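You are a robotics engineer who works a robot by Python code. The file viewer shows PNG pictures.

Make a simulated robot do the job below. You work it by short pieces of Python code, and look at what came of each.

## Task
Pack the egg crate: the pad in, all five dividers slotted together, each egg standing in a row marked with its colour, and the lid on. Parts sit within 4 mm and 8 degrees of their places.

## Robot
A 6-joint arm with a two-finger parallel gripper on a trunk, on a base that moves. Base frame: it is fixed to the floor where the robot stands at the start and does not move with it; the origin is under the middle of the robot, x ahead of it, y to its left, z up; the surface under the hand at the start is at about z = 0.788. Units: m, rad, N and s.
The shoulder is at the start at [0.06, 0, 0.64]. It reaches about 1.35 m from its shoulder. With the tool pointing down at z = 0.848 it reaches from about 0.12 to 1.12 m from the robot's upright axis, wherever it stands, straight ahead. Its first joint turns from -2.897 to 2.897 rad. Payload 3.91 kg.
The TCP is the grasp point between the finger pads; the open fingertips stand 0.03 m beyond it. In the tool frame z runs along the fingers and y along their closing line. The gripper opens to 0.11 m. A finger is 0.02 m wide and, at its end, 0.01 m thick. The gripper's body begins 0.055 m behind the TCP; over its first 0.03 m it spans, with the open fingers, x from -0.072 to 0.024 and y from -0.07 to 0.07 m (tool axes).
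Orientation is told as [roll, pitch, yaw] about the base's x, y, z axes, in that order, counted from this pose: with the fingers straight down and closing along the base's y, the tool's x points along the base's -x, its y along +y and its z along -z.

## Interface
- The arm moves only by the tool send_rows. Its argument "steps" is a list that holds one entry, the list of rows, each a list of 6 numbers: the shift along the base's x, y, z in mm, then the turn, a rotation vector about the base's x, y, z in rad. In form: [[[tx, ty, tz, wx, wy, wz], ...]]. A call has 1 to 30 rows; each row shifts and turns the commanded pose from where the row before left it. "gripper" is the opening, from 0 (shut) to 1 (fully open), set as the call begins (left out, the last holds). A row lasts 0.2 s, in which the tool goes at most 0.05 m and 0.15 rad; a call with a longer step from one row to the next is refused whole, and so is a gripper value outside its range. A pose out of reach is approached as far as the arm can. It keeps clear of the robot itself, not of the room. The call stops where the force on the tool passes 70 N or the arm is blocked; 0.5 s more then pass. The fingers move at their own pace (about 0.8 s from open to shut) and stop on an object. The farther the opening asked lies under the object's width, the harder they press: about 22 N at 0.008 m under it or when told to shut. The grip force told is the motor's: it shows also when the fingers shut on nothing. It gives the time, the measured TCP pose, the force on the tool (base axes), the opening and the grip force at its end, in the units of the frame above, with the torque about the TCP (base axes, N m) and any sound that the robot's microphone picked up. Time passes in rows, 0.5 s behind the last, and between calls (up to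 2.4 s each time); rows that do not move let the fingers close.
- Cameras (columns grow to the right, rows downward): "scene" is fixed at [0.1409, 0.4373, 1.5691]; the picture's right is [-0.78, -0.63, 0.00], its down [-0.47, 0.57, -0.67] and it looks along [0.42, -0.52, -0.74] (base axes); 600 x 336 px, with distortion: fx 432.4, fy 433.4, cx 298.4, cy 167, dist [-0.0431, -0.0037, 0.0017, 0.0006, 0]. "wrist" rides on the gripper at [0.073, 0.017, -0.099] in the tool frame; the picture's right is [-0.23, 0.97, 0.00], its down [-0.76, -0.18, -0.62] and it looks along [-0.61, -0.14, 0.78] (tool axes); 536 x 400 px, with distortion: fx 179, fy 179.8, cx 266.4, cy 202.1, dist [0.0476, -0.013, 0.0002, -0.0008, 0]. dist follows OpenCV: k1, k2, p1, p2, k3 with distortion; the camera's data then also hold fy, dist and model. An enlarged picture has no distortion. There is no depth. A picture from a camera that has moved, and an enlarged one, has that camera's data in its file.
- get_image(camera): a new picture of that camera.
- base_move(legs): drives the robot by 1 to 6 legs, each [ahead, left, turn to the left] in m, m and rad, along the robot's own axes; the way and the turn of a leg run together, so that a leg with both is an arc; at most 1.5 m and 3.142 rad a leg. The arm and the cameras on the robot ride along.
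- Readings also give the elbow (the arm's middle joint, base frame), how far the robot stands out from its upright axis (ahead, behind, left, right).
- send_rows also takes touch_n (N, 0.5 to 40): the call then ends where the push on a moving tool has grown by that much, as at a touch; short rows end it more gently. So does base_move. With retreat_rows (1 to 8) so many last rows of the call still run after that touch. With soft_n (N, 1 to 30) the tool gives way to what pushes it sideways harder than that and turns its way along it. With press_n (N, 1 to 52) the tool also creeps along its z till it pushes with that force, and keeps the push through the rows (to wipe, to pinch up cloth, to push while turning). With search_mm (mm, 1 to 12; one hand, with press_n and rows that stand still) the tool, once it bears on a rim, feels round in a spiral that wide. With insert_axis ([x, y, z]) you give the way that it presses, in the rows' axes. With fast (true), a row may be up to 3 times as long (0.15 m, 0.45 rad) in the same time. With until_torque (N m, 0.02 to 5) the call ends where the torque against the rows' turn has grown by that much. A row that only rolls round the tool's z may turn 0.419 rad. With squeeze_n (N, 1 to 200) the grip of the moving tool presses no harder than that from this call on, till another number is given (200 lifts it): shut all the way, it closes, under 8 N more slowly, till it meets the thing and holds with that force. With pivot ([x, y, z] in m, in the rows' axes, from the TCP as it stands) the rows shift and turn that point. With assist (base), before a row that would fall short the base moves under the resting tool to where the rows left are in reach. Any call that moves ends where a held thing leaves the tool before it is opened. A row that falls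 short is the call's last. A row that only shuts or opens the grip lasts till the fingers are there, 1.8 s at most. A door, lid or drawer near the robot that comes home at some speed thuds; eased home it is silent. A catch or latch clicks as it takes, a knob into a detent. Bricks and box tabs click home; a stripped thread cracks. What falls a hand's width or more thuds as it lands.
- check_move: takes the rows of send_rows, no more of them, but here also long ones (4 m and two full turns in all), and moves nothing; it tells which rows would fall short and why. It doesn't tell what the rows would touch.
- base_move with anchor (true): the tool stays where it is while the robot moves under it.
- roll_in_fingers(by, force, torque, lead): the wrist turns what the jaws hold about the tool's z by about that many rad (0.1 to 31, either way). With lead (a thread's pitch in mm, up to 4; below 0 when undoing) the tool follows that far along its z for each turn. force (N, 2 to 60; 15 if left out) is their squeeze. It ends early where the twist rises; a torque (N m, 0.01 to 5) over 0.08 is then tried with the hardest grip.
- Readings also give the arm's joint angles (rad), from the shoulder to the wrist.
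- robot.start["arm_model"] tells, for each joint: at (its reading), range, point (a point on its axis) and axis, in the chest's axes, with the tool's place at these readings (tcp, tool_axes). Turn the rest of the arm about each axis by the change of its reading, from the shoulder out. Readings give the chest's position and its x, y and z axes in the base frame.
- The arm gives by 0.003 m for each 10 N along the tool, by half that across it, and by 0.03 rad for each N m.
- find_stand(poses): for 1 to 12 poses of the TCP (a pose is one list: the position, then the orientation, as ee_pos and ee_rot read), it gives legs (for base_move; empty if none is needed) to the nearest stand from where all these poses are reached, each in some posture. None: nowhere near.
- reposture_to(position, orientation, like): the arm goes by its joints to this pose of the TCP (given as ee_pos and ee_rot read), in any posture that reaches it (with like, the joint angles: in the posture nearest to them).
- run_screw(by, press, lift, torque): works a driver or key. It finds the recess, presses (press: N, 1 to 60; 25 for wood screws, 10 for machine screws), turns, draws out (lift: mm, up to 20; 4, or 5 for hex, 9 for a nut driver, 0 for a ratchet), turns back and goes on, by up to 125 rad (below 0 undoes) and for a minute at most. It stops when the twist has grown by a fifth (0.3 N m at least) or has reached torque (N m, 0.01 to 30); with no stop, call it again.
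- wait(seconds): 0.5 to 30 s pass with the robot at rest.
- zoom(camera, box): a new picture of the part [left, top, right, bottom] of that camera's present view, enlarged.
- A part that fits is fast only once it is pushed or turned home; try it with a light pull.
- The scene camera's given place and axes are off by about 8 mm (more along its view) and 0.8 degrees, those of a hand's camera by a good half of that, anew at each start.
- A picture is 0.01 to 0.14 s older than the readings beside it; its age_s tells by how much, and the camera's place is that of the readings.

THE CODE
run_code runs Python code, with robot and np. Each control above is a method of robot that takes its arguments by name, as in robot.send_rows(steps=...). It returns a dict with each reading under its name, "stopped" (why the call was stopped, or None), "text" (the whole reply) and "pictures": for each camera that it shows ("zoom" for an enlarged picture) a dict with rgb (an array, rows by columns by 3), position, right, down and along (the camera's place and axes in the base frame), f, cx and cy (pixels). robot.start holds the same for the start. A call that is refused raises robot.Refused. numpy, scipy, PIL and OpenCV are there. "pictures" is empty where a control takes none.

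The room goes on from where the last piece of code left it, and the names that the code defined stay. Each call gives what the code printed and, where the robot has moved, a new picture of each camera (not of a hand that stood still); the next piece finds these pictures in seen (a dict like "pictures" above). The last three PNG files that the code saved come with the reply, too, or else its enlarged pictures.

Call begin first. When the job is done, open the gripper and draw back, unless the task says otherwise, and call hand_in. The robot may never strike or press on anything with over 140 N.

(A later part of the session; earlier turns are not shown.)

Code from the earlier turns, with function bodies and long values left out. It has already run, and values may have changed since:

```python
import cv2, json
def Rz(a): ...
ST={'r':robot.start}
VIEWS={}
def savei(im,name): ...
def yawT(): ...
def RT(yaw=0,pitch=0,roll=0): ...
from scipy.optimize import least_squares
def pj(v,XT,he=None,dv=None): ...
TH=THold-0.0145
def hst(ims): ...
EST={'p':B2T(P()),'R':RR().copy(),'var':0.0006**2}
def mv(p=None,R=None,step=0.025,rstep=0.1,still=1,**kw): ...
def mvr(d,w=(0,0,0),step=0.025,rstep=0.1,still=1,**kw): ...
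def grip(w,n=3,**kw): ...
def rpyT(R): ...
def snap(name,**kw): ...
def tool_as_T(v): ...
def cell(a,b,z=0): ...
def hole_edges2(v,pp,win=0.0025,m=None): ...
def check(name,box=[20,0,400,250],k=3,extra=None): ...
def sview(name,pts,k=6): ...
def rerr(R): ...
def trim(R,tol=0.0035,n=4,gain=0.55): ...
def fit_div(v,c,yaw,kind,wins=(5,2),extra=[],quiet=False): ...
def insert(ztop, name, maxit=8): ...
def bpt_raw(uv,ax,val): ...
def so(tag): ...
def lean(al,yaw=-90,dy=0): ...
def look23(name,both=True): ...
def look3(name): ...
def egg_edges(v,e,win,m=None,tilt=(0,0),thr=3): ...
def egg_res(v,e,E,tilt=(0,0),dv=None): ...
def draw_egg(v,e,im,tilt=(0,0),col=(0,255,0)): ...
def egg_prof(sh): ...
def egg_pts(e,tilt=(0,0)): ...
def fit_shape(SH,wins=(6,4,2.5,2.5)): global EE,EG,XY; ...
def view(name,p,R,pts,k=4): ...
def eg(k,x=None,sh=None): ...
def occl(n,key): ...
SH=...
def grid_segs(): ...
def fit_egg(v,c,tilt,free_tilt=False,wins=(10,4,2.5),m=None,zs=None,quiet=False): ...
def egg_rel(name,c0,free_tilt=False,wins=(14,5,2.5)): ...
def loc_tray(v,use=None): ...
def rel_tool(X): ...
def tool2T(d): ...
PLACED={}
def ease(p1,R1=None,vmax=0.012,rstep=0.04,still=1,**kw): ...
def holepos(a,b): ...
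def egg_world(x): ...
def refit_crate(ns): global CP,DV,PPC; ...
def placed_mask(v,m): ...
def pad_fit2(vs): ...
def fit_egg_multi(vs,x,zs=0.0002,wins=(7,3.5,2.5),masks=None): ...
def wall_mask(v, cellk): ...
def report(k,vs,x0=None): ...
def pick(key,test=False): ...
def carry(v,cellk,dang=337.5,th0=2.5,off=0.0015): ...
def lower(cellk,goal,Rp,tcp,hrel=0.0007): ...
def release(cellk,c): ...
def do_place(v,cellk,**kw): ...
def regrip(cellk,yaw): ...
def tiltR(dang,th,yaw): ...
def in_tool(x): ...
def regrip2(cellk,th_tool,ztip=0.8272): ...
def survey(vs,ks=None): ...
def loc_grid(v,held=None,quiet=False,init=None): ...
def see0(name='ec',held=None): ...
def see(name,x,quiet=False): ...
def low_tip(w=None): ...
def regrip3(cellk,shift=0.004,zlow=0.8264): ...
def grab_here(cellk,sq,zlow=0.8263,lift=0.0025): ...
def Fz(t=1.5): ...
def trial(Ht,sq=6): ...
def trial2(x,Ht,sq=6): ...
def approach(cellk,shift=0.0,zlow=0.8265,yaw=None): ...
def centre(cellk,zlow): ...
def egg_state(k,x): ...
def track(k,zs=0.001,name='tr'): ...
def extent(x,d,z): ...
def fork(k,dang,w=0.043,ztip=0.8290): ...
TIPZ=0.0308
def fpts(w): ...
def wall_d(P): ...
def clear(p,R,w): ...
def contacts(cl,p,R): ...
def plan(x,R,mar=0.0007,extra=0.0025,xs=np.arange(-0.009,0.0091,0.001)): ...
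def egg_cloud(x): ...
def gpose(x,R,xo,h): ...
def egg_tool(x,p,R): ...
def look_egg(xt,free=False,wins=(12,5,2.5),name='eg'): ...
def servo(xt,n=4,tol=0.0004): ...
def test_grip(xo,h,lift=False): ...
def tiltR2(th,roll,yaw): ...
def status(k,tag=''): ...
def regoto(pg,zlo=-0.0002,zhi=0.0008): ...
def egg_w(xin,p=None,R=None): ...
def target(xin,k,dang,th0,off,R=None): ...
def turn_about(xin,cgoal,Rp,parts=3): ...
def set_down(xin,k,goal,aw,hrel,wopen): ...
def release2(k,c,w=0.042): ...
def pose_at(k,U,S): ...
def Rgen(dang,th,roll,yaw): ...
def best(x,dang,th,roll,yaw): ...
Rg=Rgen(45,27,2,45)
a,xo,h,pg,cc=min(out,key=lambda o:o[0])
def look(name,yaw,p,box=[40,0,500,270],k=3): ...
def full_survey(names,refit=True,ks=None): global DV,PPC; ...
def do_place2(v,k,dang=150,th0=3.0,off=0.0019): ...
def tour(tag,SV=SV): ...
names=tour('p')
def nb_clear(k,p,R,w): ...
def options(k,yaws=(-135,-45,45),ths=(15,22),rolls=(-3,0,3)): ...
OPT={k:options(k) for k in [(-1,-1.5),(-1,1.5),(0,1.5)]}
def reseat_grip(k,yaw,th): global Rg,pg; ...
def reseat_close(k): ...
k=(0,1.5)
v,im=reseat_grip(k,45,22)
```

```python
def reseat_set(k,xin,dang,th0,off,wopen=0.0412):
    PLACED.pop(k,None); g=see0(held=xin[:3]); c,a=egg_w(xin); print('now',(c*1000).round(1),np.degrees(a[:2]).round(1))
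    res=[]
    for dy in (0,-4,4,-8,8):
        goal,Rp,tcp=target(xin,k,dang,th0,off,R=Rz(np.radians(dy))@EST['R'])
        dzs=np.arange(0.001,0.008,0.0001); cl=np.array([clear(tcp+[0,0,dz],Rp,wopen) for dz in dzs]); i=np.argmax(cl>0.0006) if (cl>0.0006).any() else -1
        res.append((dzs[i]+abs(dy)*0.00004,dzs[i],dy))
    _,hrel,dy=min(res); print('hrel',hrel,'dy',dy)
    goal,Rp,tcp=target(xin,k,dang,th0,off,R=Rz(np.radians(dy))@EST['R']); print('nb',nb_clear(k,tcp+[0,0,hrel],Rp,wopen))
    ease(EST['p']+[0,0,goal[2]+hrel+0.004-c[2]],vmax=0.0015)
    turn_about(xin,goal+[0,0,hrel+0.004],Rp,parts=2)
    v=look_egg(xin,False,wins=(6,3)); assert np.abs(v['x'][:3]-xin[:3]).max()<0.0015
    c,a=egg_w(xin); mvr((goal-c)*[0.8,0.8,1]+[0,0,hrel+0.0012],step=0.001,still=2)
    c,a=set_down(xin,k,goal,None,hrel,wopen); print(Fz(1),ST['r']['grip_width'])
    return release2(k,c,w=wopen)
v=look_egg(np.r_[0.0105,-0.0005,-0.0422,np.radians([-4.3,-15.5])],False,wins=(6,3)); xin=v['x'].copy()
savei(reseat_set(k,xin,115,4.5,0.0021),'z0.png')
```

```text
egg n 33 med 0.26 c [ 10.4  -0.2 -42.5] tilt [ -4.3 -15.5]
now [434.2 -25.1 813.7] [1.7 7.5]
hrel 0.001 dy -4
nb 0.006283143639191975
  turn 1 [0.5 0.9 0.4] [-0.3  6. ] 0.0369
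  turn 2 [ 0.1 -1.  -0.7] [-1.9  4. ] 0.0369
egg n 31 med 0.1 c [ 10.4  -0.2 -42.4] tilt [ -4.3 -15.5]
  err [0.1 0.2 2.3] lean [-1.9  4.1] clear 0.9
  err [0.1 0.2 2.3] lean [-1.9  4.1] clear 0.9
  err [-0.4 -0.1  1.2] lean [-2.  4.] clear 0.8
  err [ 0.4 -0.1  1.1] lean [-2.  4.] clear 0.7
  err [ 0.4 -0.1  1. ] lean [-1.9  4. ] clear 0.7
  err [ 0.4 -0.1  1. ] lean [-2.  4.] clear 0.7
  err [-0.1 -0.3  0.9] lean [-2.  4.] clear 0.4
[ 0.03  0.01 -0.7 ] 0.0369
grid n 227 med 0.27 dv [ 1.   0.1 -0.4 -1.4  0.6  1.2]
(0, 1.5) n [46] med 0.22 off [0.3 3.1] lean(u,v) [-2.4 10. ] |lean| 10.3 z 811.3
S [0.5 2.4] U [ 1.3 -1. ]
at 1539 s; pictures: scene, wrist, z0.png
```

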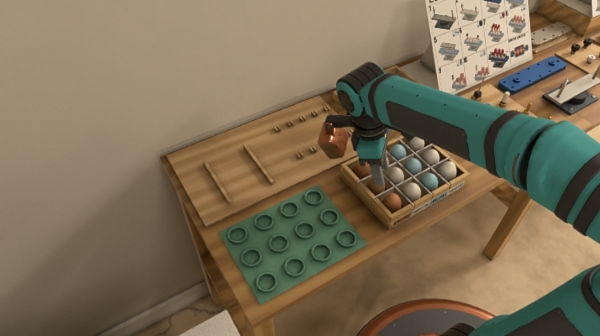

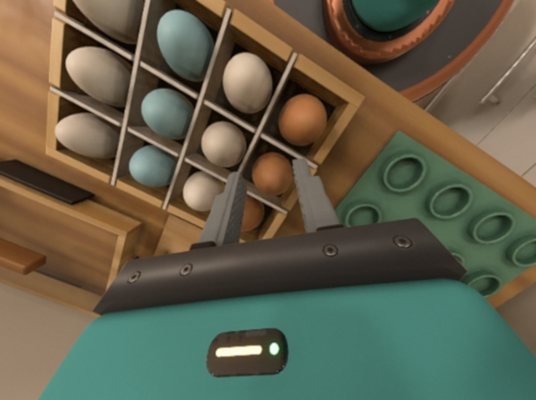

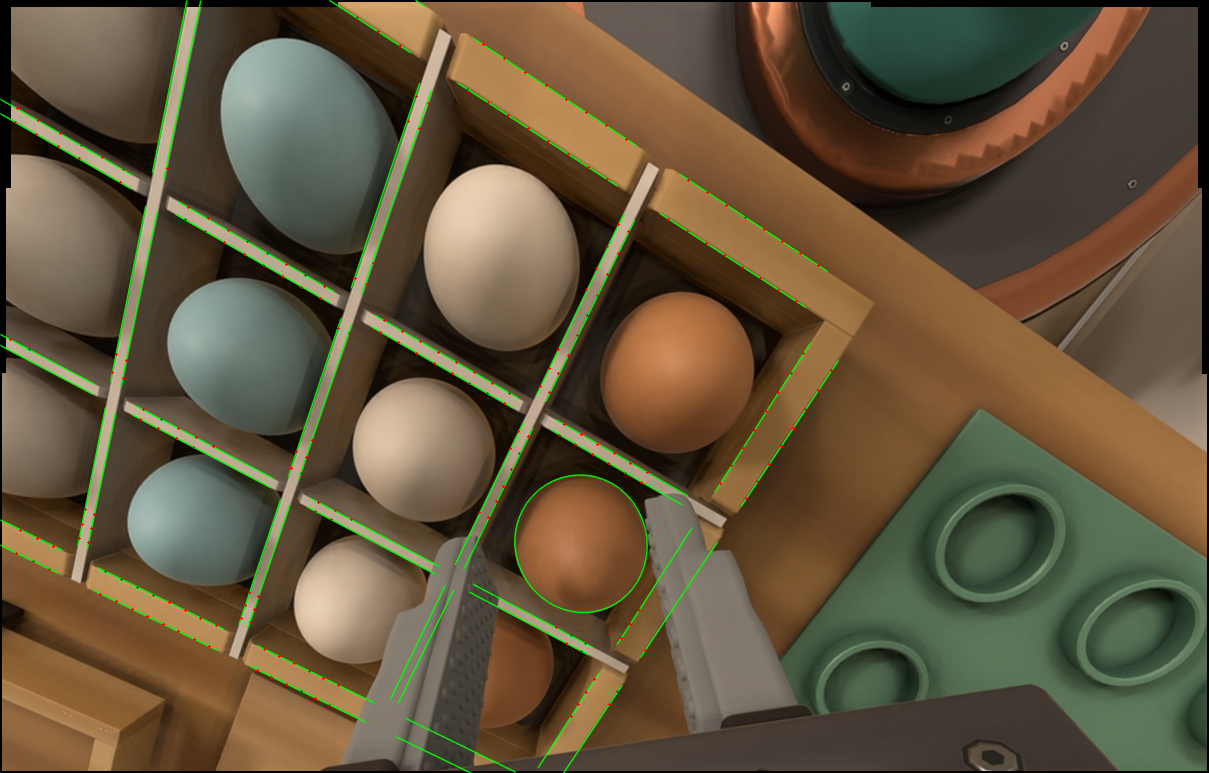

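```python
def around(k,tag,yaws=(100,30,-45,-130),z=0.908):
    hp=holepos(*k); names=[]
    if EST['p'][2]<0.9: mvr([0,0,z-EST['p'][2]],step=0.01)
    if abs(yaws[0]-yawT())>abs(yaws[-1]-yawT()): yaws=yaws[::-1]
    for i,yaw in enumerate(yaws):
        if abs(yaw-yawT())>140: mv(None,RT((yaw+yawT())/2))
        look(tag+str(i),yaw,[hp[0]-0.012*np.cos(np.radians(yaw)),hp[1]-0.012*np.sin(np.radians(yaw)),z]); names.append(tag+str(i))
    return names
def crops(names,k,r=130):
    ims=[]
    for n in names:
        v=VIEWS[n]; x=PLACED[k]; im=draw_egg(v,np.r_[x[:3],SH],v['rgb'].copy(),x[3:]); q=pj(v,x[None,:3]+[0,0,0.005])[0].astype(int)
        x0=np.clip(q[0]-r,0,im.shape[1]-2*r); y0=np.clip(q[1]-r,0,im.shape[0]-2*r); ims.append(cv2.resize(im[y0:y0+2*r,x0:x0+2*r],None,fx=1.6,fy=1.6))
    return hst(ims)
names=around(k,'q'); full_survey(names,refit=False,ks=[(-1,1.5),(0,1.5),(1,1.5),(0,0.5)])
for n in names:
    v=VIEWS[n]; x1,nn,med=fit_egg_multi([v],PLACED[k],masks=[wall_mask(v,k)],zs=0.0003); print(n,nn,round(med,2),np.degrees([x1[4],-x1[3]]).round(1),(egg_state(k,x1)[0]*1000).round(1))
savei(crops(names,k),'z0.png')
```

```text
grid n 261 med 0.23 dv [ 0.  -0.5 -0.9  1.1 -0.3 -0.3]
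grid n 302 med 0.26 dv [-0.9  0.3  0.4 -0.1  2.8 -1.3]
grid n 174 med 0.25 dv [ 0.1  0.3  0.7 -0.6 -0.1 -1.8]
grid n 175 med 0.24 dv [-0.   0.7  0.3 -0.4 -0.2  0.9]
(-1, 1.5) [35, 60, 49, 36] 0.19 z 810.7 lean [-0.8  9.6] 9.6 S [-0.7  2.3] U [-0.4 -0.9] from cell [0.7 2.2]
(0, 1.5) [53, 52, 46, 42] 0.18 z 810.6 lean [ 0.2 10.4] 10.4 S [0.4 2.4] U [ 0.3 -1.1] from cell [1.8 2.3]
(1, 1.5) [44, 39, 47, 60] 0.18 z 810.9 lean [-4.6 -5.1] 6.9 S [-1.1 -1.6] U [0.5 0.1] from cell [-0.  -2.8]
(0, 0.5) [60, 51, 40, 37] 0.18 z 811.0 lean [-1.7  4.6] 4.9 S [-1.4  2.2] U [-0.8  0.7] from cell [-0.1  1.7]
q0 [53] 0.17 [ 0.7 10.6] [0.3 2.2]
q1 [52] 0.19 [-0.7 10.6] [0.4 2.3]
q2 [46] 0.16 [-1.4 10.7] [0.4 2.6]
q3 [40] 0.11 [1.1 9. ] [0.4 2.7]
at 1556 s; pictures: scene, wrist, z0.png
```

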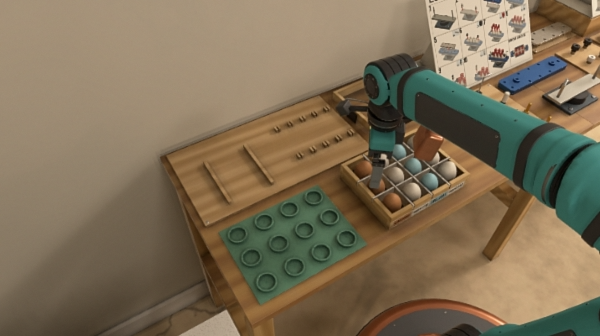

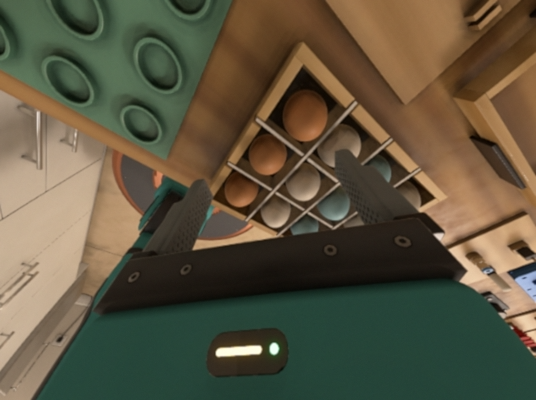

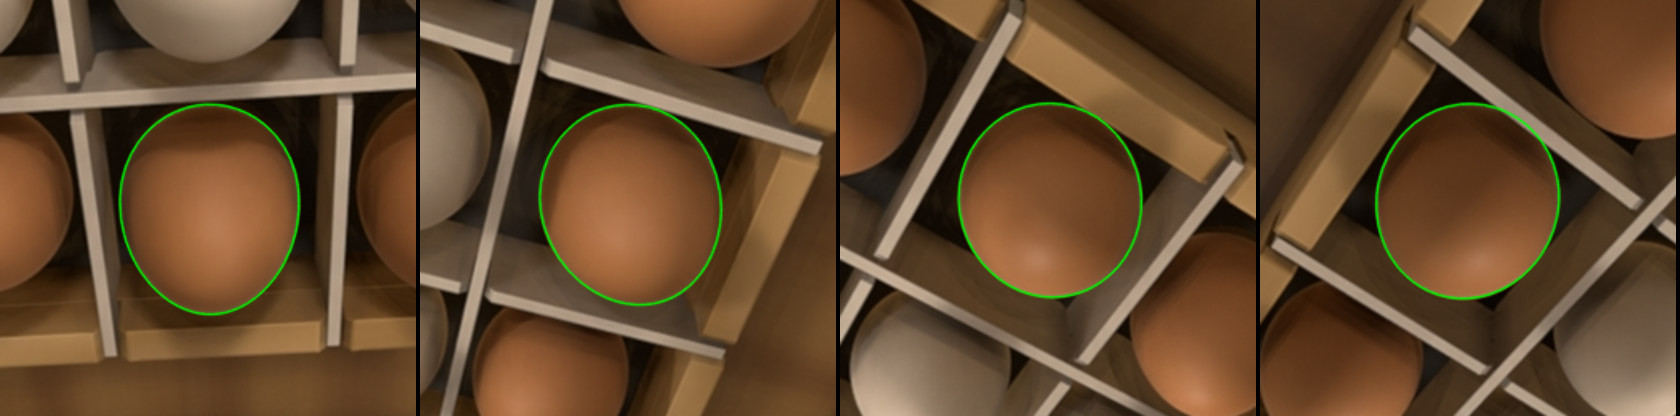

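```python
OPT[k]=options(k,yaws=(45,),ths=(22,25),rolls=(-2,0,2,4))
v,im=reseat_grip(k,45,25); savei(im,'z0.png')
```

```text
(0, 1.5) yaw 45 th 22 roll 0 [13.2 20.5] xo 9 h 12.6 w 39.2 nb 8.0
(0, 1.5) yaw 45 th 25 roll 2 [14.5 19.9] xo 10 h 12.6 w 39.0 nb 7.2
trim [-2.3 -4.2  2.4]
egg n 45 med 0.2 c [ 25.6   0.4 -67.1] tilt [ -5.  -17.3]
 p-pg [-0.6 -0.1 27.3] clear 23.3 pred [ 25.6   0.4 -67.3] w 0.0398 sc 256 rerr [-3. -6. -0.]
egg n 37 med 0.17 c [ 17.   -0.6 -49.8] tilt [ -4.9 -17.3]
 p-pg [-0.4  0.4  7.7] clear 4.4 pred [ 16.9  -0.7 -49.8] w 0.0398 sc 221 rerr [-3. -6. -0.]
egg n 41 med 0.23 c [ 14.4  -0.3 -43.1] tilt [ -4.9 -17.3]
 p-pg [-0.3 -0.3 -0. ] clear 0.6 pred [ 14.1  -0.4 -42.6] w 0.0398 sc 189 rerr [-4. -6. -0.]
free [-0.08  0.06  0.01]
egg n 42 med 0.22 c [ 14.6  -0.5 -43.6] tilt [ -5.9 -15.6]
  model [ 14.1  -0.4 -42.6] [ -4.9 -17.3]
closed 0.0363 [0.3  0.07 0.2 ] 5.2
egg n 35 med 0.11 c [ 14.7  -0.1 -43.5] tilt [ -7.4 -16.1]
0.0363 [ 0.07 -0.02 -0.04]
0.0363 [ 0.18 -0.04 -0.7 ]
egg n 35 med 0.15 c [ 15.9  -0.4 -46.3] tilt [ -7.5 -11.2]
egg [436.  -24.6 809.1] [ 2.6 16.2]
at 1588 s; pictures: scene, wrist, z0.png
```

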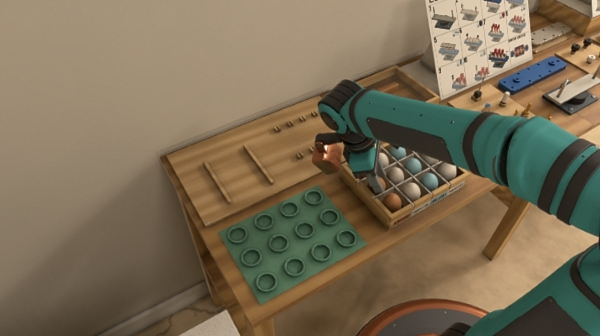

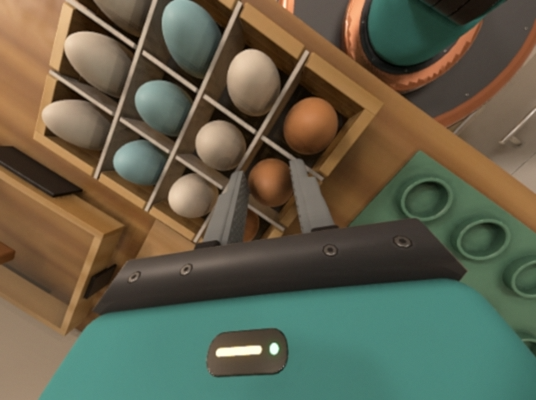

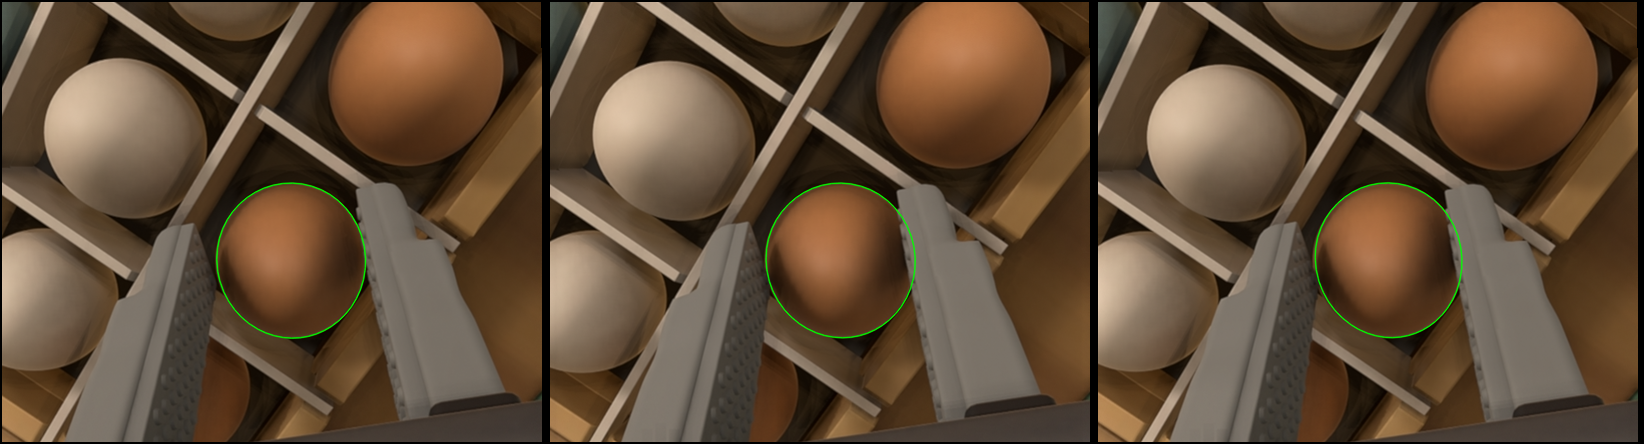

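```python
def fit_fixed_z(x0,name='eg'):
    v=snap(name,box=[215,135,325,225],k=6); vv=tool_as_T(v); xf=fit_egg(vv,x0[:3],x0[3:],True,(4,3),zs=0.0001)
    v['x']=xf; g=np.clip((v['rgb']/255.)**0.6*255,0,255).astype(np.uint8); v['g']=g; v['im']=draw_egg(vv,np.r_[xf[:3],SH],g.copy(),xf[3:]); return v
for z in (-0.0424,-0.0428,-0.0435):
    v=fit_fixed_z(np.r_[0.0143,-0.0001,z,np.radians([-6.5,-17.3])])
v=fit_fixed_z(np.r_[0.0143,-0.0001,-0.0428,np.radians([-6.5,-17.3])])
savei(hst([v['g'],v['im']]),'z0.png')
```

```text
egg n 34 med 0.22 c [ 14.2   0.1 -42.4] tilt [ -7.2 -18.9]
egg n 31 med 0.19 c [ 14.4   0.  -42.8] tilt [ -7.1 -18. ]
egg n 37 med 0.26 c [ 14.7  -0.  -43.5] tilt [ -8.3 -16.8]
egg n 35 med 0.23 c [ 14.4   0.  -42.8] tilt [ -7.4 -18. ]
at 1588 s; pictures: z0.png
```

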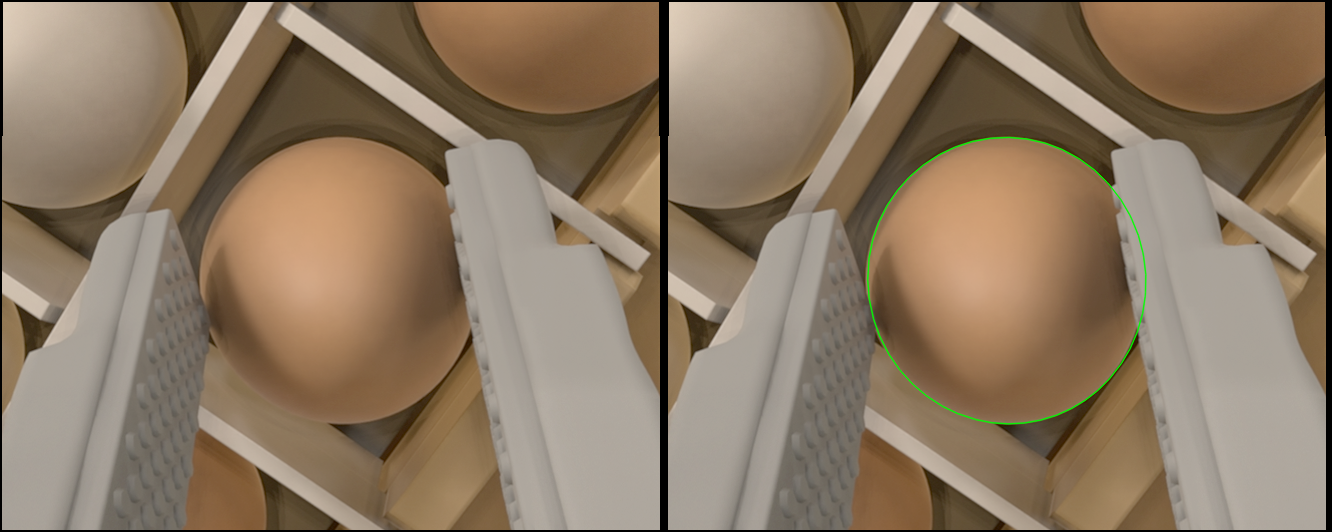

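```python
xin=np.r_[0.0145,0.0,-0.0430,np.radians([-7.3,-17.0])]
savei(reseat_set(k,xin,120,3.8,0.0020),'z1.png')
names=around(k,'q',yaws=(100,20,-60)); full_survey(names,refit=False,ks=[(-1,1.5),(0,1.5),(1,1.5),(0,0.5)]); savei(crops(names,k),'z0.png')
```

```text
now [435.7 -24.2 812.7] [-1.2 12.1]
hrel 0.001 dy 8
nb 0.0051773744954267354
  turn 1 [-0.   0.3  0. ] [-1.7  7.8] 0.0363
  turn 2 [ 0.5 -0.3  0.6] [-1.7  3.3] 0.0363
egg n 34 med 0.08 c [ 14.5  -0.  -43.2] tilt [ -7.3 -17. ]
  err [0.1 0.3 0.6] lean [-1.7  3.2] clear 0.5
[-0.25 -0.04 -0.63] 0.0363
grid n 247 med 0.3 dv [-0.6 -0.7  2.  -1.8  1.8 -1.6]
(0, 1.5) n [55] med 0.12 off [-1.5 -2.2] lean(u,v) [-8.5 -3. ] |lean| 9.0 z 811.3
S [-0.9 -2. ] U [ 2. -1.]
grid n 259 med 0.22 dv [-1.2 -1.4  0.4  2.6  0.1  0.1]
grid n 312 med 0.24 dv [-0.  -1.  -0.2 -1.8  1.2 -1.2]
grid n 155 med 0.25 dv [-0.2  0.3  1.3 -0.2 -0.2  0.4]
(-1, 1.5) [37, 60, 46] 0.17 z 810.7 lean [-0.6 10.2] 10.2 S [-0.6  2.3] U [-0.4 -1.1] from cell [0.8 2.2]
(0, 1.5) [46, 49, 56] 0.2 z 810.7 lean [-3.5 -9.4] 10.0 S [-1.4 -1.1] U [-0.2  2. ] from cell [-0.2 -2.6]
(1, 1.5) [40, 40, 37] 0.18 z 810.9 lean [-5.3 -5.4] 7.6 S [-1.1 -1.5] U [0.7 0.3] from cell [-0.1 -2.8]
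(0, 0.5) [60, 48, 40] 0.19 z 810.9 lean [-1.8  5. ] 5.3 S [-1.4  2.2] U [-0.8  0.5] from cell [-0.1  1.8]
at 1612 s; pictures: scene, wrist, z1.png, z0.png
```

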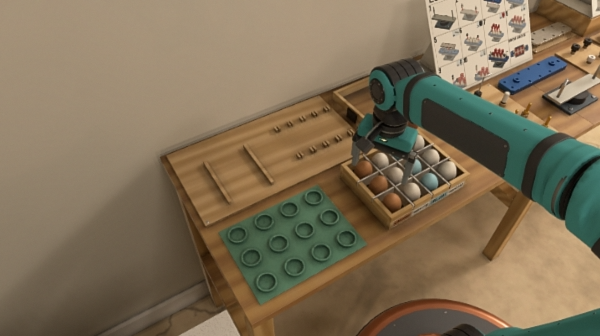

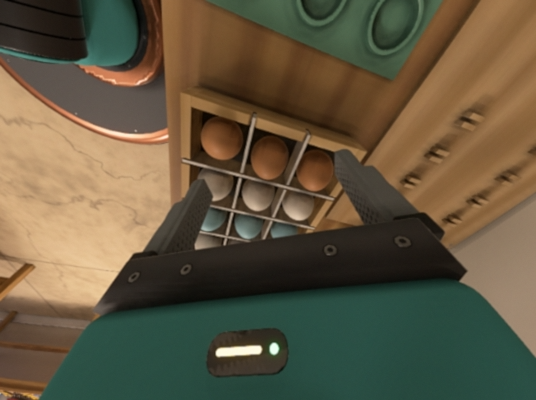

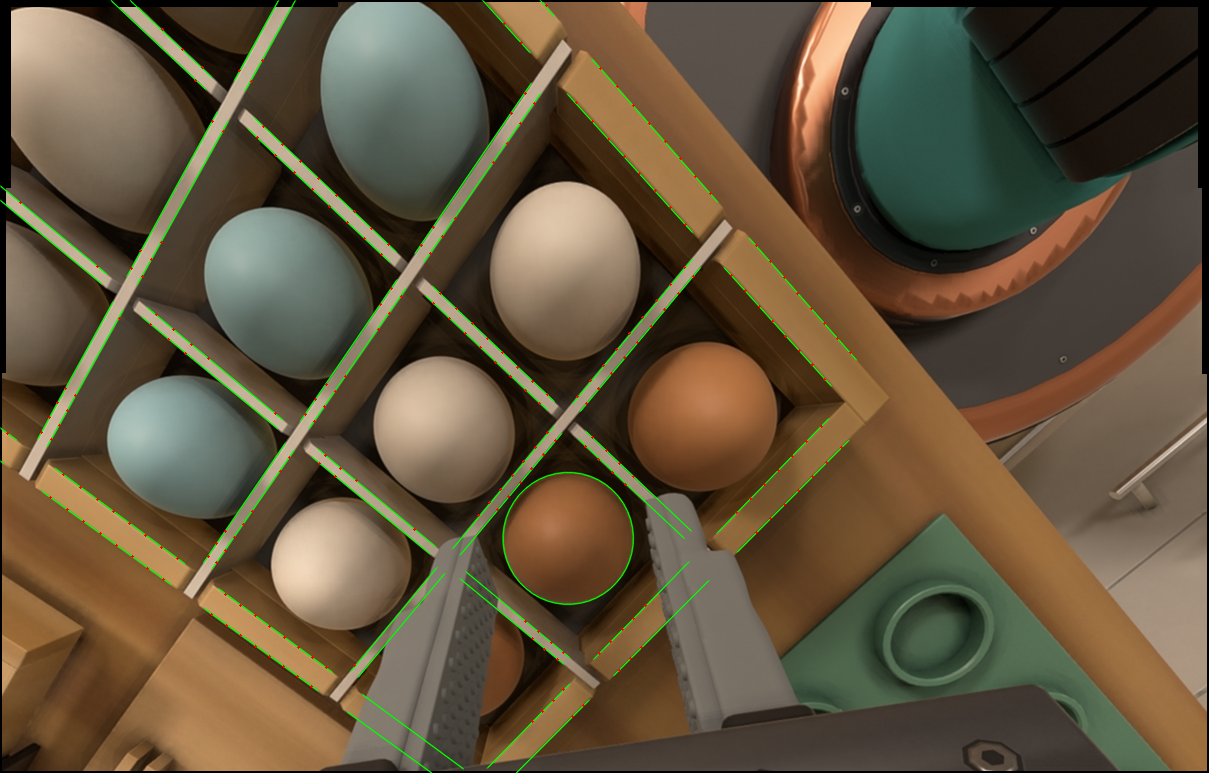

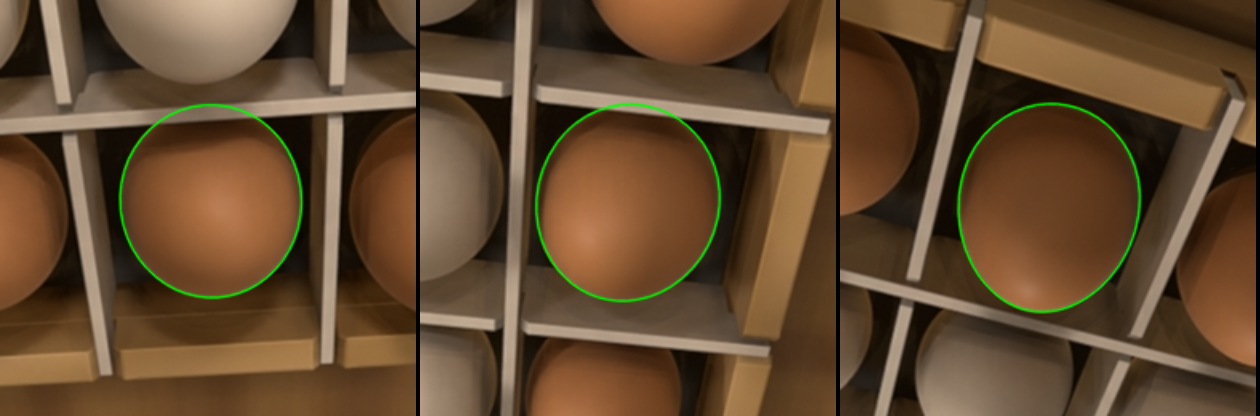

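```python
def fit_shape(vs,k,x):
    x=np.r_[x,SH]; ms=[wall_mask(v,k) for v in vs]
    for win in (4,2.5):
        Es=[egg_edges(v,np.r_[x[:3],x[5:]],win,m,x[3:5]) for v,m in zip(vs,ms)]
        f=lambda x: np.concatenate([egg_res(v,np.r_[x[:3],x[5:]],E,x[3:5])/0.5 for v,E in zip(vs,Es)]+[[(x[6]-SH[1])/0.0005,(x[8]-SH[3])/0.02,(x[2]-0.8109)/0.0005]])
        s=least_squares(f,x,x_scale=[0.001]*3+[0.03]*2+[0.001]*3+[0.03],loss='cauchy'); x=s.x
    return x,np.median(np.abs(s.fun))*0.5
pv=[VIEWS['p%d'%i] for i in range(8)]
for kk in sorted(PLACED):
    if kk==(0,1.5): continue
    x,med=fit_shape(pv,kk,PLACED[kk]); print(kk,round(med,2),'z',round(x[2]*1000,1),'lean',np.degrees([x[4],-x[3]]).round(1),'shape',(x[5:8]*1000).round(2),x[8].round(3))
savei(v['im'],'z0.png')
```

```text
(-1, -1.5) 0.18 z 811.2 lean [  3.7 -11.5] shape [21.33 23.78 33.39] 0.13
(-1, -0.5) 0.2 z 811.9 lean [-1.8  4.5] shape [21.39 26.43 34.73] 0.282
(-1, 0.5) 0.21 z 811.4 lean [-0.7  2.1] shape [21.37 25.96 34.19] 0.132
(-1, 1.5) 0.18 z 811.4 lean [0.3 8.8] shape [21.31 24.51 33.28] 0.115
(0, -1.5) 0.08 z 811.4 lean [-2.9 -0.5] shape [21.39 24.06 34.2 ] 0.163
(0, -0.5) 0.22 z 811.4 lean [-0.4  5.5] shape [21.42 23.61 33.08] 0.124
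(0, 0.5) 0.22 z 811.5 lean [-2.2  3.4] shape [21.38 24.78 33.16] 0.123
(1, -1.5) 0.13 z 811.5 lean [-3.4 -6.4] shape [21.35 23.74 33.64] 0.137
(1, -0.5) 0.24 z 811.6 lean [-3.8  6.5] shape [21.37 25.98 34.39] 0.171
(1, 0.5) 0.23 z 811.4 lean [-2.3  2.6] shape [21.37 23.64 33.36] 0.131
(1, 1.5) 0.19 z 811.1 lean [-4.1 -3.6] shape [21.42 23.61 33.43] 0.13
at 1612 s; pictures: z0.png
```

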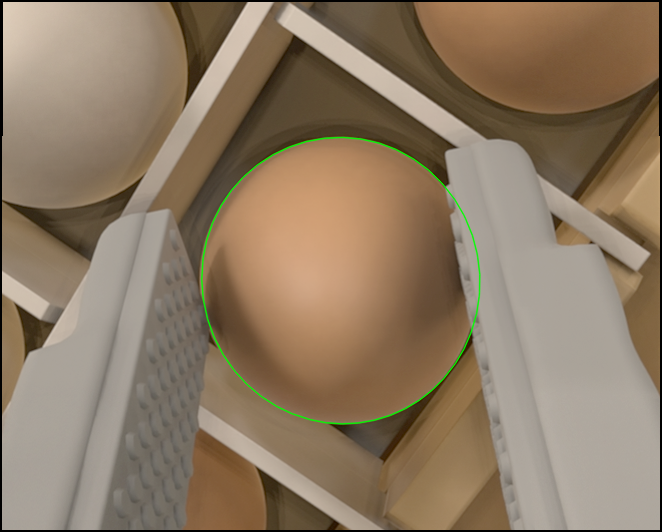

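```python
k=(0,1.5)
names=around(k,'q',yaws=(110,20,-70,-160)); full_survey(names,refit=False,ks=[(-1,1.5),(0,1.5),(1,1.5),(0,0.5)]); savei(crops(names,k),'z0.png')
OPT[k]=options(k,yaws=(-135,),ths=(14,18,22),rolls=(-2,0,2,4))
```

```text
grid n 265 med 0.19 dv [-1.  -0.3  0.1 -2.8  1.  -0.7]
grid n 158 med 0.25 dv [-1.1  0.2  0.  -0.3  0.3 -0.4]
grid n 299 med 0.26 dv [-0.8 -0.2  0.1 -0.9  0.9  0.1]
grid n 256 med 0.22 dv [-0.2 -0.2  0.9  2.  -1.   0.8]
(-1, 1.5) [40, 47, 60, 28] 0.18 z 810.8 lean [-0.5  9.7] 9.7 S [-0.6  2.4] U [-0.4 -0.9] from cell [0.8 2.3]
(0, 1.5) [47, 56, 48, 45] 0.19 z 810.7 lean [-3.4 -9.5] 10.1 S [-1.4 -1.1] U [-0.2  2.1] from cell [-0.2 -2.6]
(1, 1.5) [57, 36, 39, 45] 0.19 z 810.9 lean [-4.7 -5.5] 7.2 S [-1.2 -1.5] U [0.4 0.3] from cell [-0.1 -2.8]
(0, 0.5) [24, 40, 47, 60] 0.15 z 810.9 lean [-1.5  4.7] 5.0 S [-1.4  2.3] U [-0.9  0.7] from cell [-0.1  1.8]
(0, 1.5) yaw -135 th 14 roll 0 [16.7 21.4] xo 11 h 13.4 w 38.2 nb 4.7
(0, 1.5) yaw -135 th 18 roll 0 [16.2 20.9] xo 11 h 13.0 w 38.5 nb 5.1
(0, 1.5) yaw -135 th 22 roll 2 [17.3 20.2] xo 11 h 13.0 w 38.3 nb 5.3
at 1630 s; pictures: scene, wrist, z0.png
```

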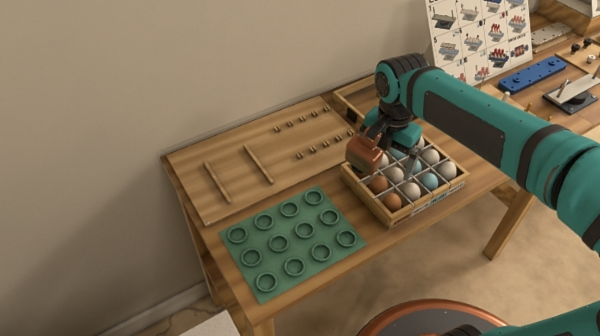

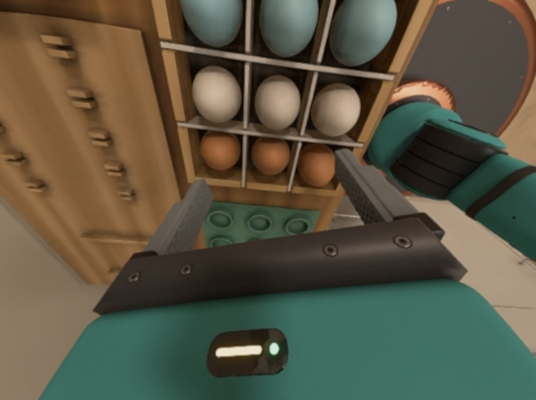

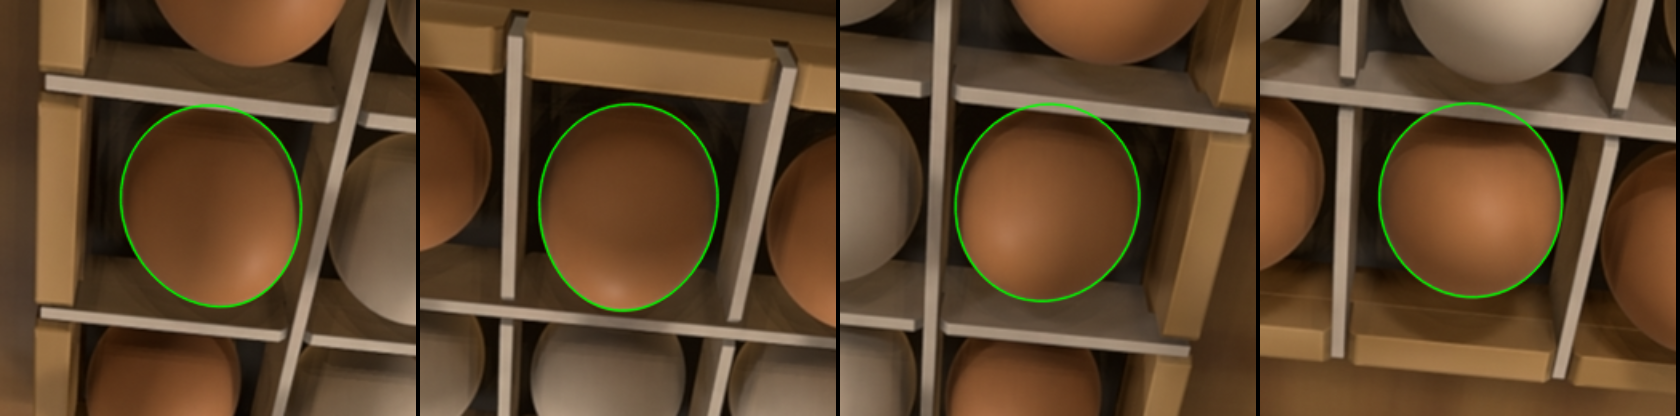

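```python
k=(-1,1.5); x=PLACED[k]
d=np.array([np.cos(np.radians(261)),np.sin(np.radians(261))]); lo,hi=extent(x,d,0.828); hp=holepos(*k); n_=np.array([-d[1],d[0]]); c_=d*(lo+hi)/2+n_*(n_@hp[:2])
print([round(nb_clear(k,np.r_[c_+d*s,0.859],RT(-9),0.039)*1000,1) for s in (0,0.005,0.009,0.011)])
mv(None,RT(50),gripper=0.034/0.11)
d=fork(k,261,w=0.039,ztip=0.829); v=track(k); print(ST['r']['grip_width']); savei(v['im'],'z0.png')
xt=egg_tool(PLACED[k],EST['p'],EST['R']); print(xt[:3]*1000,np.degrees(xt[3:]))
lo,hi=extent(PLACED[k],d,0.8295); print('gap behind',(lo-(EST['p'][:2]@d-ST['r']['grip_width']/2))*1000,'ahead',((EST['p'][:2]@d+ST['r']['grip_width']/2)-hi)*1000)
```

```text
[np.float64(10.0), np.float64(5.9), np.float64(2.7), np.float64(1.4)]
yaw -9 width 0.03539505518829633
trim [-3.8  1.6  4.7]
  n [37] med 0.17 S [-0.1  2.2] U [ 0.1 -0.7] lean [-0.6  8.7] z 809.9 tool [1.  4.5] low 829.3 F [-0.   0.2 -0.2]
0.0389
[ -1.0315  -1.6798 -49.4342] [-8.3839 -1.8054]
gap behind 2.7461241024039214 ahead 2.8506157213163825
at 1640 s; pictures: scene, wrist, z0.png
```

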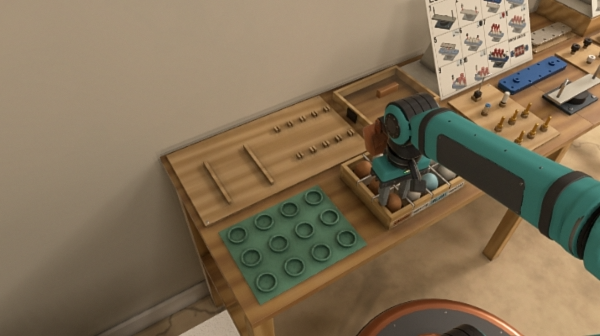

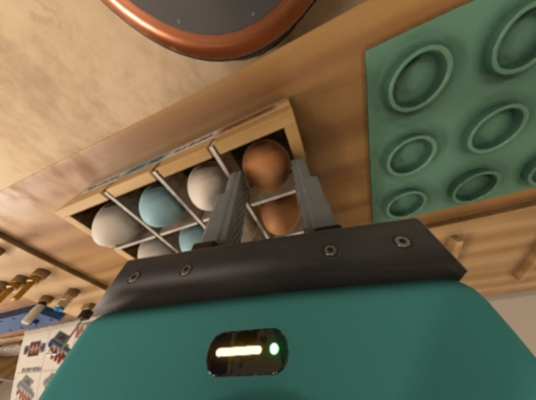

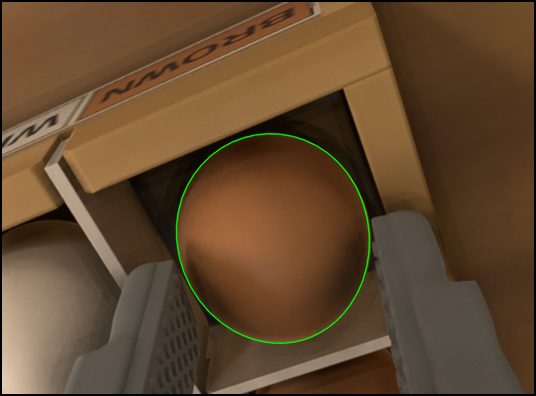

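```python
grip(0.0345,n=4); print(ST['r']['grip_width'],ST['r']['finger_force']); ims=[track(k)['im']]
r=mvr(np.r_[d*0.0088,0],step=0.0022,still=2,touch_n=2.5)
x=PLACED[k].copy(); PLACED[k]=pose_at(k,np.array([-0.0004,-0.0009]),np.array([-0.0007,-0.0016])); PLACED[k][2]=0.8108
v=track(k); ims.append(v['im']); savei(hst(ims),'z0.png')
```

```text
0.0359 0.0
  n [33] med 0.16 S [-0.3  2.3] U [ 0.1 -0.8] lean [-1.1  9.1] z 810.4 tool [1.1 4.7] low 829.6 F [-0.1 -0.1 -0. ]
   >> stopped in row 7 the force on the tool changed by as much as was asked; the commanded pose now lies on the row's line, as far along as the tool got
STOP stopped in row 7: the force on the tool changed by as much as was asked; the commanded pose now lies on the row's line, as far along as the tool got
  n [32] med 0.12 S [-0.8 -2.1] U [-0.3 -0.9] lean [-1.6 -3.6] z 810.3 tool [ 0.6 -3.2] low 830.0 F [0.2 1.1 1.4]
at 1643 s; pictures: scene, wrist, z0.png
```

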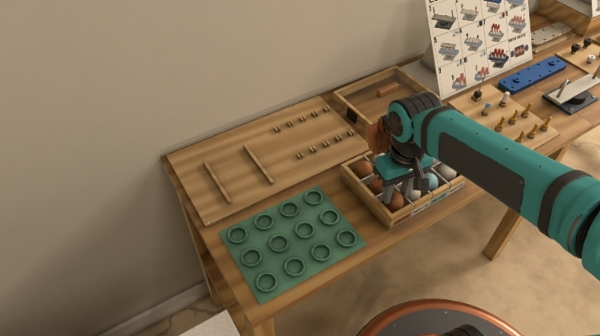

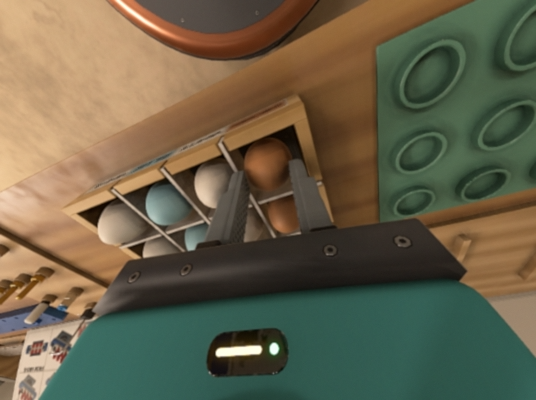

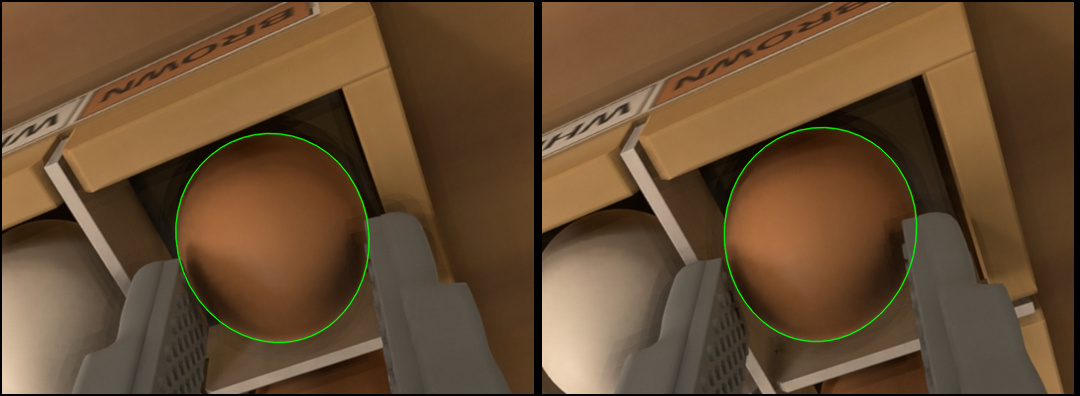

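```python
mvr(np.r_[-d*0.0005,0.002],step=0.0005,still=1); mvr([0,0,0.03],step=0.004)
names=around((0,1.5),'q',yaws=(110,20,-70,-160)); full_survey(names,refit=False,ks=[(-1,1.5),(0,1.5),(1,1.5),(-1,0.5),(0,0.5),(1,0.5)]); savei(crops(names,k),'z0.png')
```

```text
grid n 250 med 0.21 dv [-0.4 -0.2  0.6  1.5  0.1 -1.4]
grid n 311 med 0.25 dv [ 0.1 -0.6  1.1  0.2 -0.1 -0.3]
grid n 166 med 0.25 dv [ 1.3 -0.4  0.5 -0.4 -0.3 -1.3]
grid n 259 med 0.19 dv [ 0.2  0.   0.7 -0.9  2.1 -1.1]
(-1, 1.5) [20, 60, 60, 38] 0.16 z 811.2 lean [-2.  -3.4] 3.9 S [-1.2 -1.9] U [-0.5 -0.8] from cell [ 0.1 -3. ]
(0, 1.5) [45, 46, 56, 49] 0.19 z 810.6 lean [ -4.2 -10. ] 10.9 S [-1.6 -1.2] U [-0.1  2.2] from cell [-0.4 -2.8]
(1, 1.5) [45, 40, 34, 58] 0.19 z 810.8 lean [-5.  -5.5] 7.4 S [-1.3 -1.5] U [0.4 0.3] from cell [-0.3 -2.8]
(-1, 0.5) [55, 60, 21, 34] 0.18 z 811.0 lean [-1.4  4.3] 4.5 S [-1.8  2. ] U [-1.3  0.5] from cell [-0.5  1.4]
(0, 0.5) [60, 48, 40, 27] 0.14 z 810.9 lean [-2.1  4.3] 4.8 S [-1.5  2.2] U [-0.8  0.7] from cell [-0.3  1.7]
(1, 0.5) [60, 21, 33, 53] 0.22 z 811.0 lean [-1.4  4.5] 4.7 S [-1.6  2.4] U [-1.2  0.8] from cell [-0.3  1.8]
at 1667 s; pictures: scene, wrist, z0.png
```

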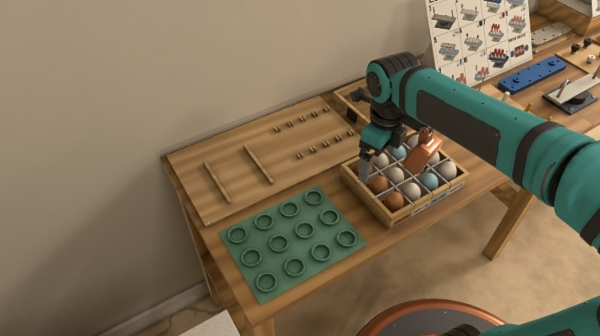

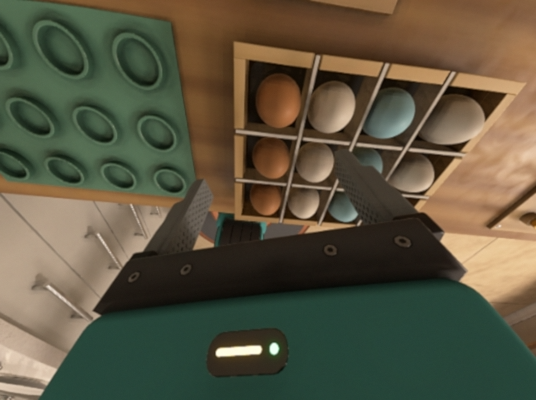

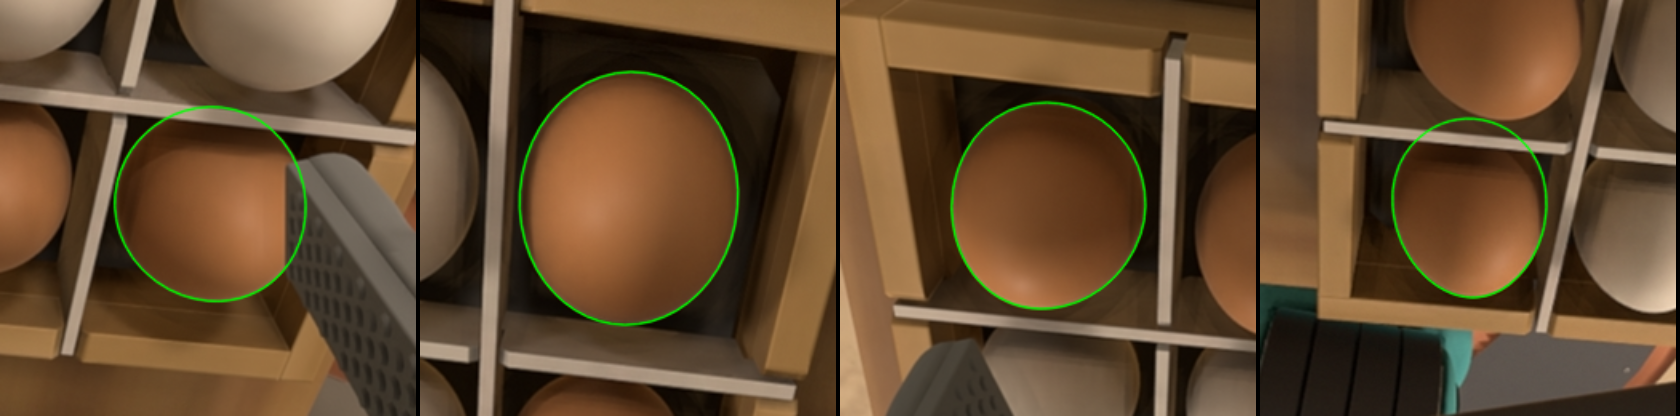

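```python
def roll_fit(k,U,z0,S0):
    g=see0(); v=snap('rf',box=[200,120,340,235],k=4); v['dv']=g['dv'].copy(); m=wall_mask(v,k); S=np.array(S0)
    def pose(S): x=pose_at(k,U,S); x[2]=z0; return x
    for win in (6,3.5):
        x=pose(S); E=egg_edges(v,np.r_[x[:3],SH],win,m,x[3:5])
        s=least_squares(lambda S: egg_res(v,np.r_[pose(S)[:3],SH],E,pose(S)[3:5])/0.5,S,x_scale=0.001,loss='cauchy'); S=s.x
    x=pose(S); xt=egg_tool(x,EST['p'],EST['R']); print(' rollfit n',len(E),'med',round(np.median(np.abs(s.fun))*0.5,2),'S',(S*1000).round(1),'in tool',(xt[:3]*1000).round(1),np.degrees(xt[3:]).round(1)); return xt
def reseat_close(k):
    global XR
    S,U,lv=egg_state(k,PLACED[k]); z0=PLACED[k][2]
    xt=egg_tool(PLACED[k],EST['p'],EST['R']); v=look_egg(xt,True,wins=(6,3)); ims=[v['im']]; print('  model',(xt[:3]*1000).round(1),np.degrees(xt[3:]).round(1)); x0=roll_fit(k,U,z0,S)
    grip(0.0,n=8,squeeze_n=7); w0=ST['r']['grip_width']; print('closed',w0,Fz(1.5),ST['r']['finger_force'])
    XR=roll_fit(k,U,z0,S); v=look_egg(XR,True,wins=(5,3)); ims.append(v['im']); look_egg(XR,False,wins=(5,3))
    d=-S/np.linalg.norm(S)
    mvr(np.r_[d*0.0007,0.0008],step=0.0005,still=1); print(ST['r']['grip_width'],Fz(1.5))
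    if ST['r']['grip_width']>w0-0.0011:
        mvr(np.r_[d*0.0002,0.002],step=0.0005,still=1); print(ST['r']['grip_width'],Fz(1.5))
    look_egg(XR,False,wins=(5,3)); v=look_egg(XR,True,wins=(5,3)); ims.append(v['im']); g=see0(held=v['x'][:3]); c,a=egg_w(v['x']); print('egg',(c*1000).round(1),np.degrees(a[:2]).round(1))
    return v,hst(ims)
k=(0,1.5); OPT[k]=options(k,yaws=(-135,),ths=(19,),rolls=(-2,0,2))
v,im=reseat_grip(k,-135,19); savei(im,'z0.png')
```

```text
(0, 1.5) yaw -135 th 19 roll -2 [15.1 21. ] xo 11 h 12.6 w 38.7 nb 5.6
trim [-0.5 -1.   0.5]
egg n 50 med 0.15 c [ 21.9  -1.3 -68.4] tilt [-6.5 -8.9]
 p-pg [-0.4  0.7 26.1] clear 22.9 pred [ 21.6  -1.3 -67.8] w 0.0403 sc 139 rerr [-4. -4. -1.]
egg n 44 med 0.16 c [ 15.6  -2.6 -51. ] tilt [-6.4 -8.8]
 p-pg [ 0.9 -1.   7.8] clear 6.6 pred [ 15.3  -2.6 -50.5] w 0.0403 sc 130 rerr [-5. -1. -1.]
egg n 40 med 0.17 c [ 13.   -0.7 -44.1] tilt [-6.5 -8.7]
 p-pg [-0.4  0.1  0.3] clear 0.7 pred [ 12.7  -0.7 -43.6] w 0.0403 sc 119 rerr [-5. -1. -1.]
free [ 0.18 -0.19  0.16]
egg n 42 med 0.06 c [ 13.5  -0.8 -45. ] tilt [-6.7 -7. ]
  model [ 12.7  -0.7 -43.6] [-6.4 -8.8]
 rollfit n 40 med 0.26 S [-1.5 -1.3] in tool [ 12.7  -0.5 -43.6] [-6.8 -8.8]
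closed 0.0358 [-0.44  0.78  0.29] 5.5
 rollfit n 32 med 0.24 S [-1.3 -1.3] in tool [ 12.8  -0.3 -43.4] [-7.2 -9.1]
egg n 35 med 0.05 c [ 13.4  -0.4 -44.9] tilt [-6.2 -6.8]
egg n 34 med 0.16 c [ 12.8  -0.3 -43.4] tilt [-7.2 -9.1]
0.0352 [-0.53  0.04  2.42]
0.0339 [-0.27  0.11 -0.74]
egg n 29 med 0.21 c [ 12.9  -0.2 -45.7] tilt [-7.2 -9.1]
egg n 32 med 0.05 c [ 13.5  -0.3 -47. ] tilt [-3.4 -8.1]
egg [436.1 -27.6 808.8] [-6.7 -8.5]
at 1694 s; pictures: scene, wrist, z0.png
```

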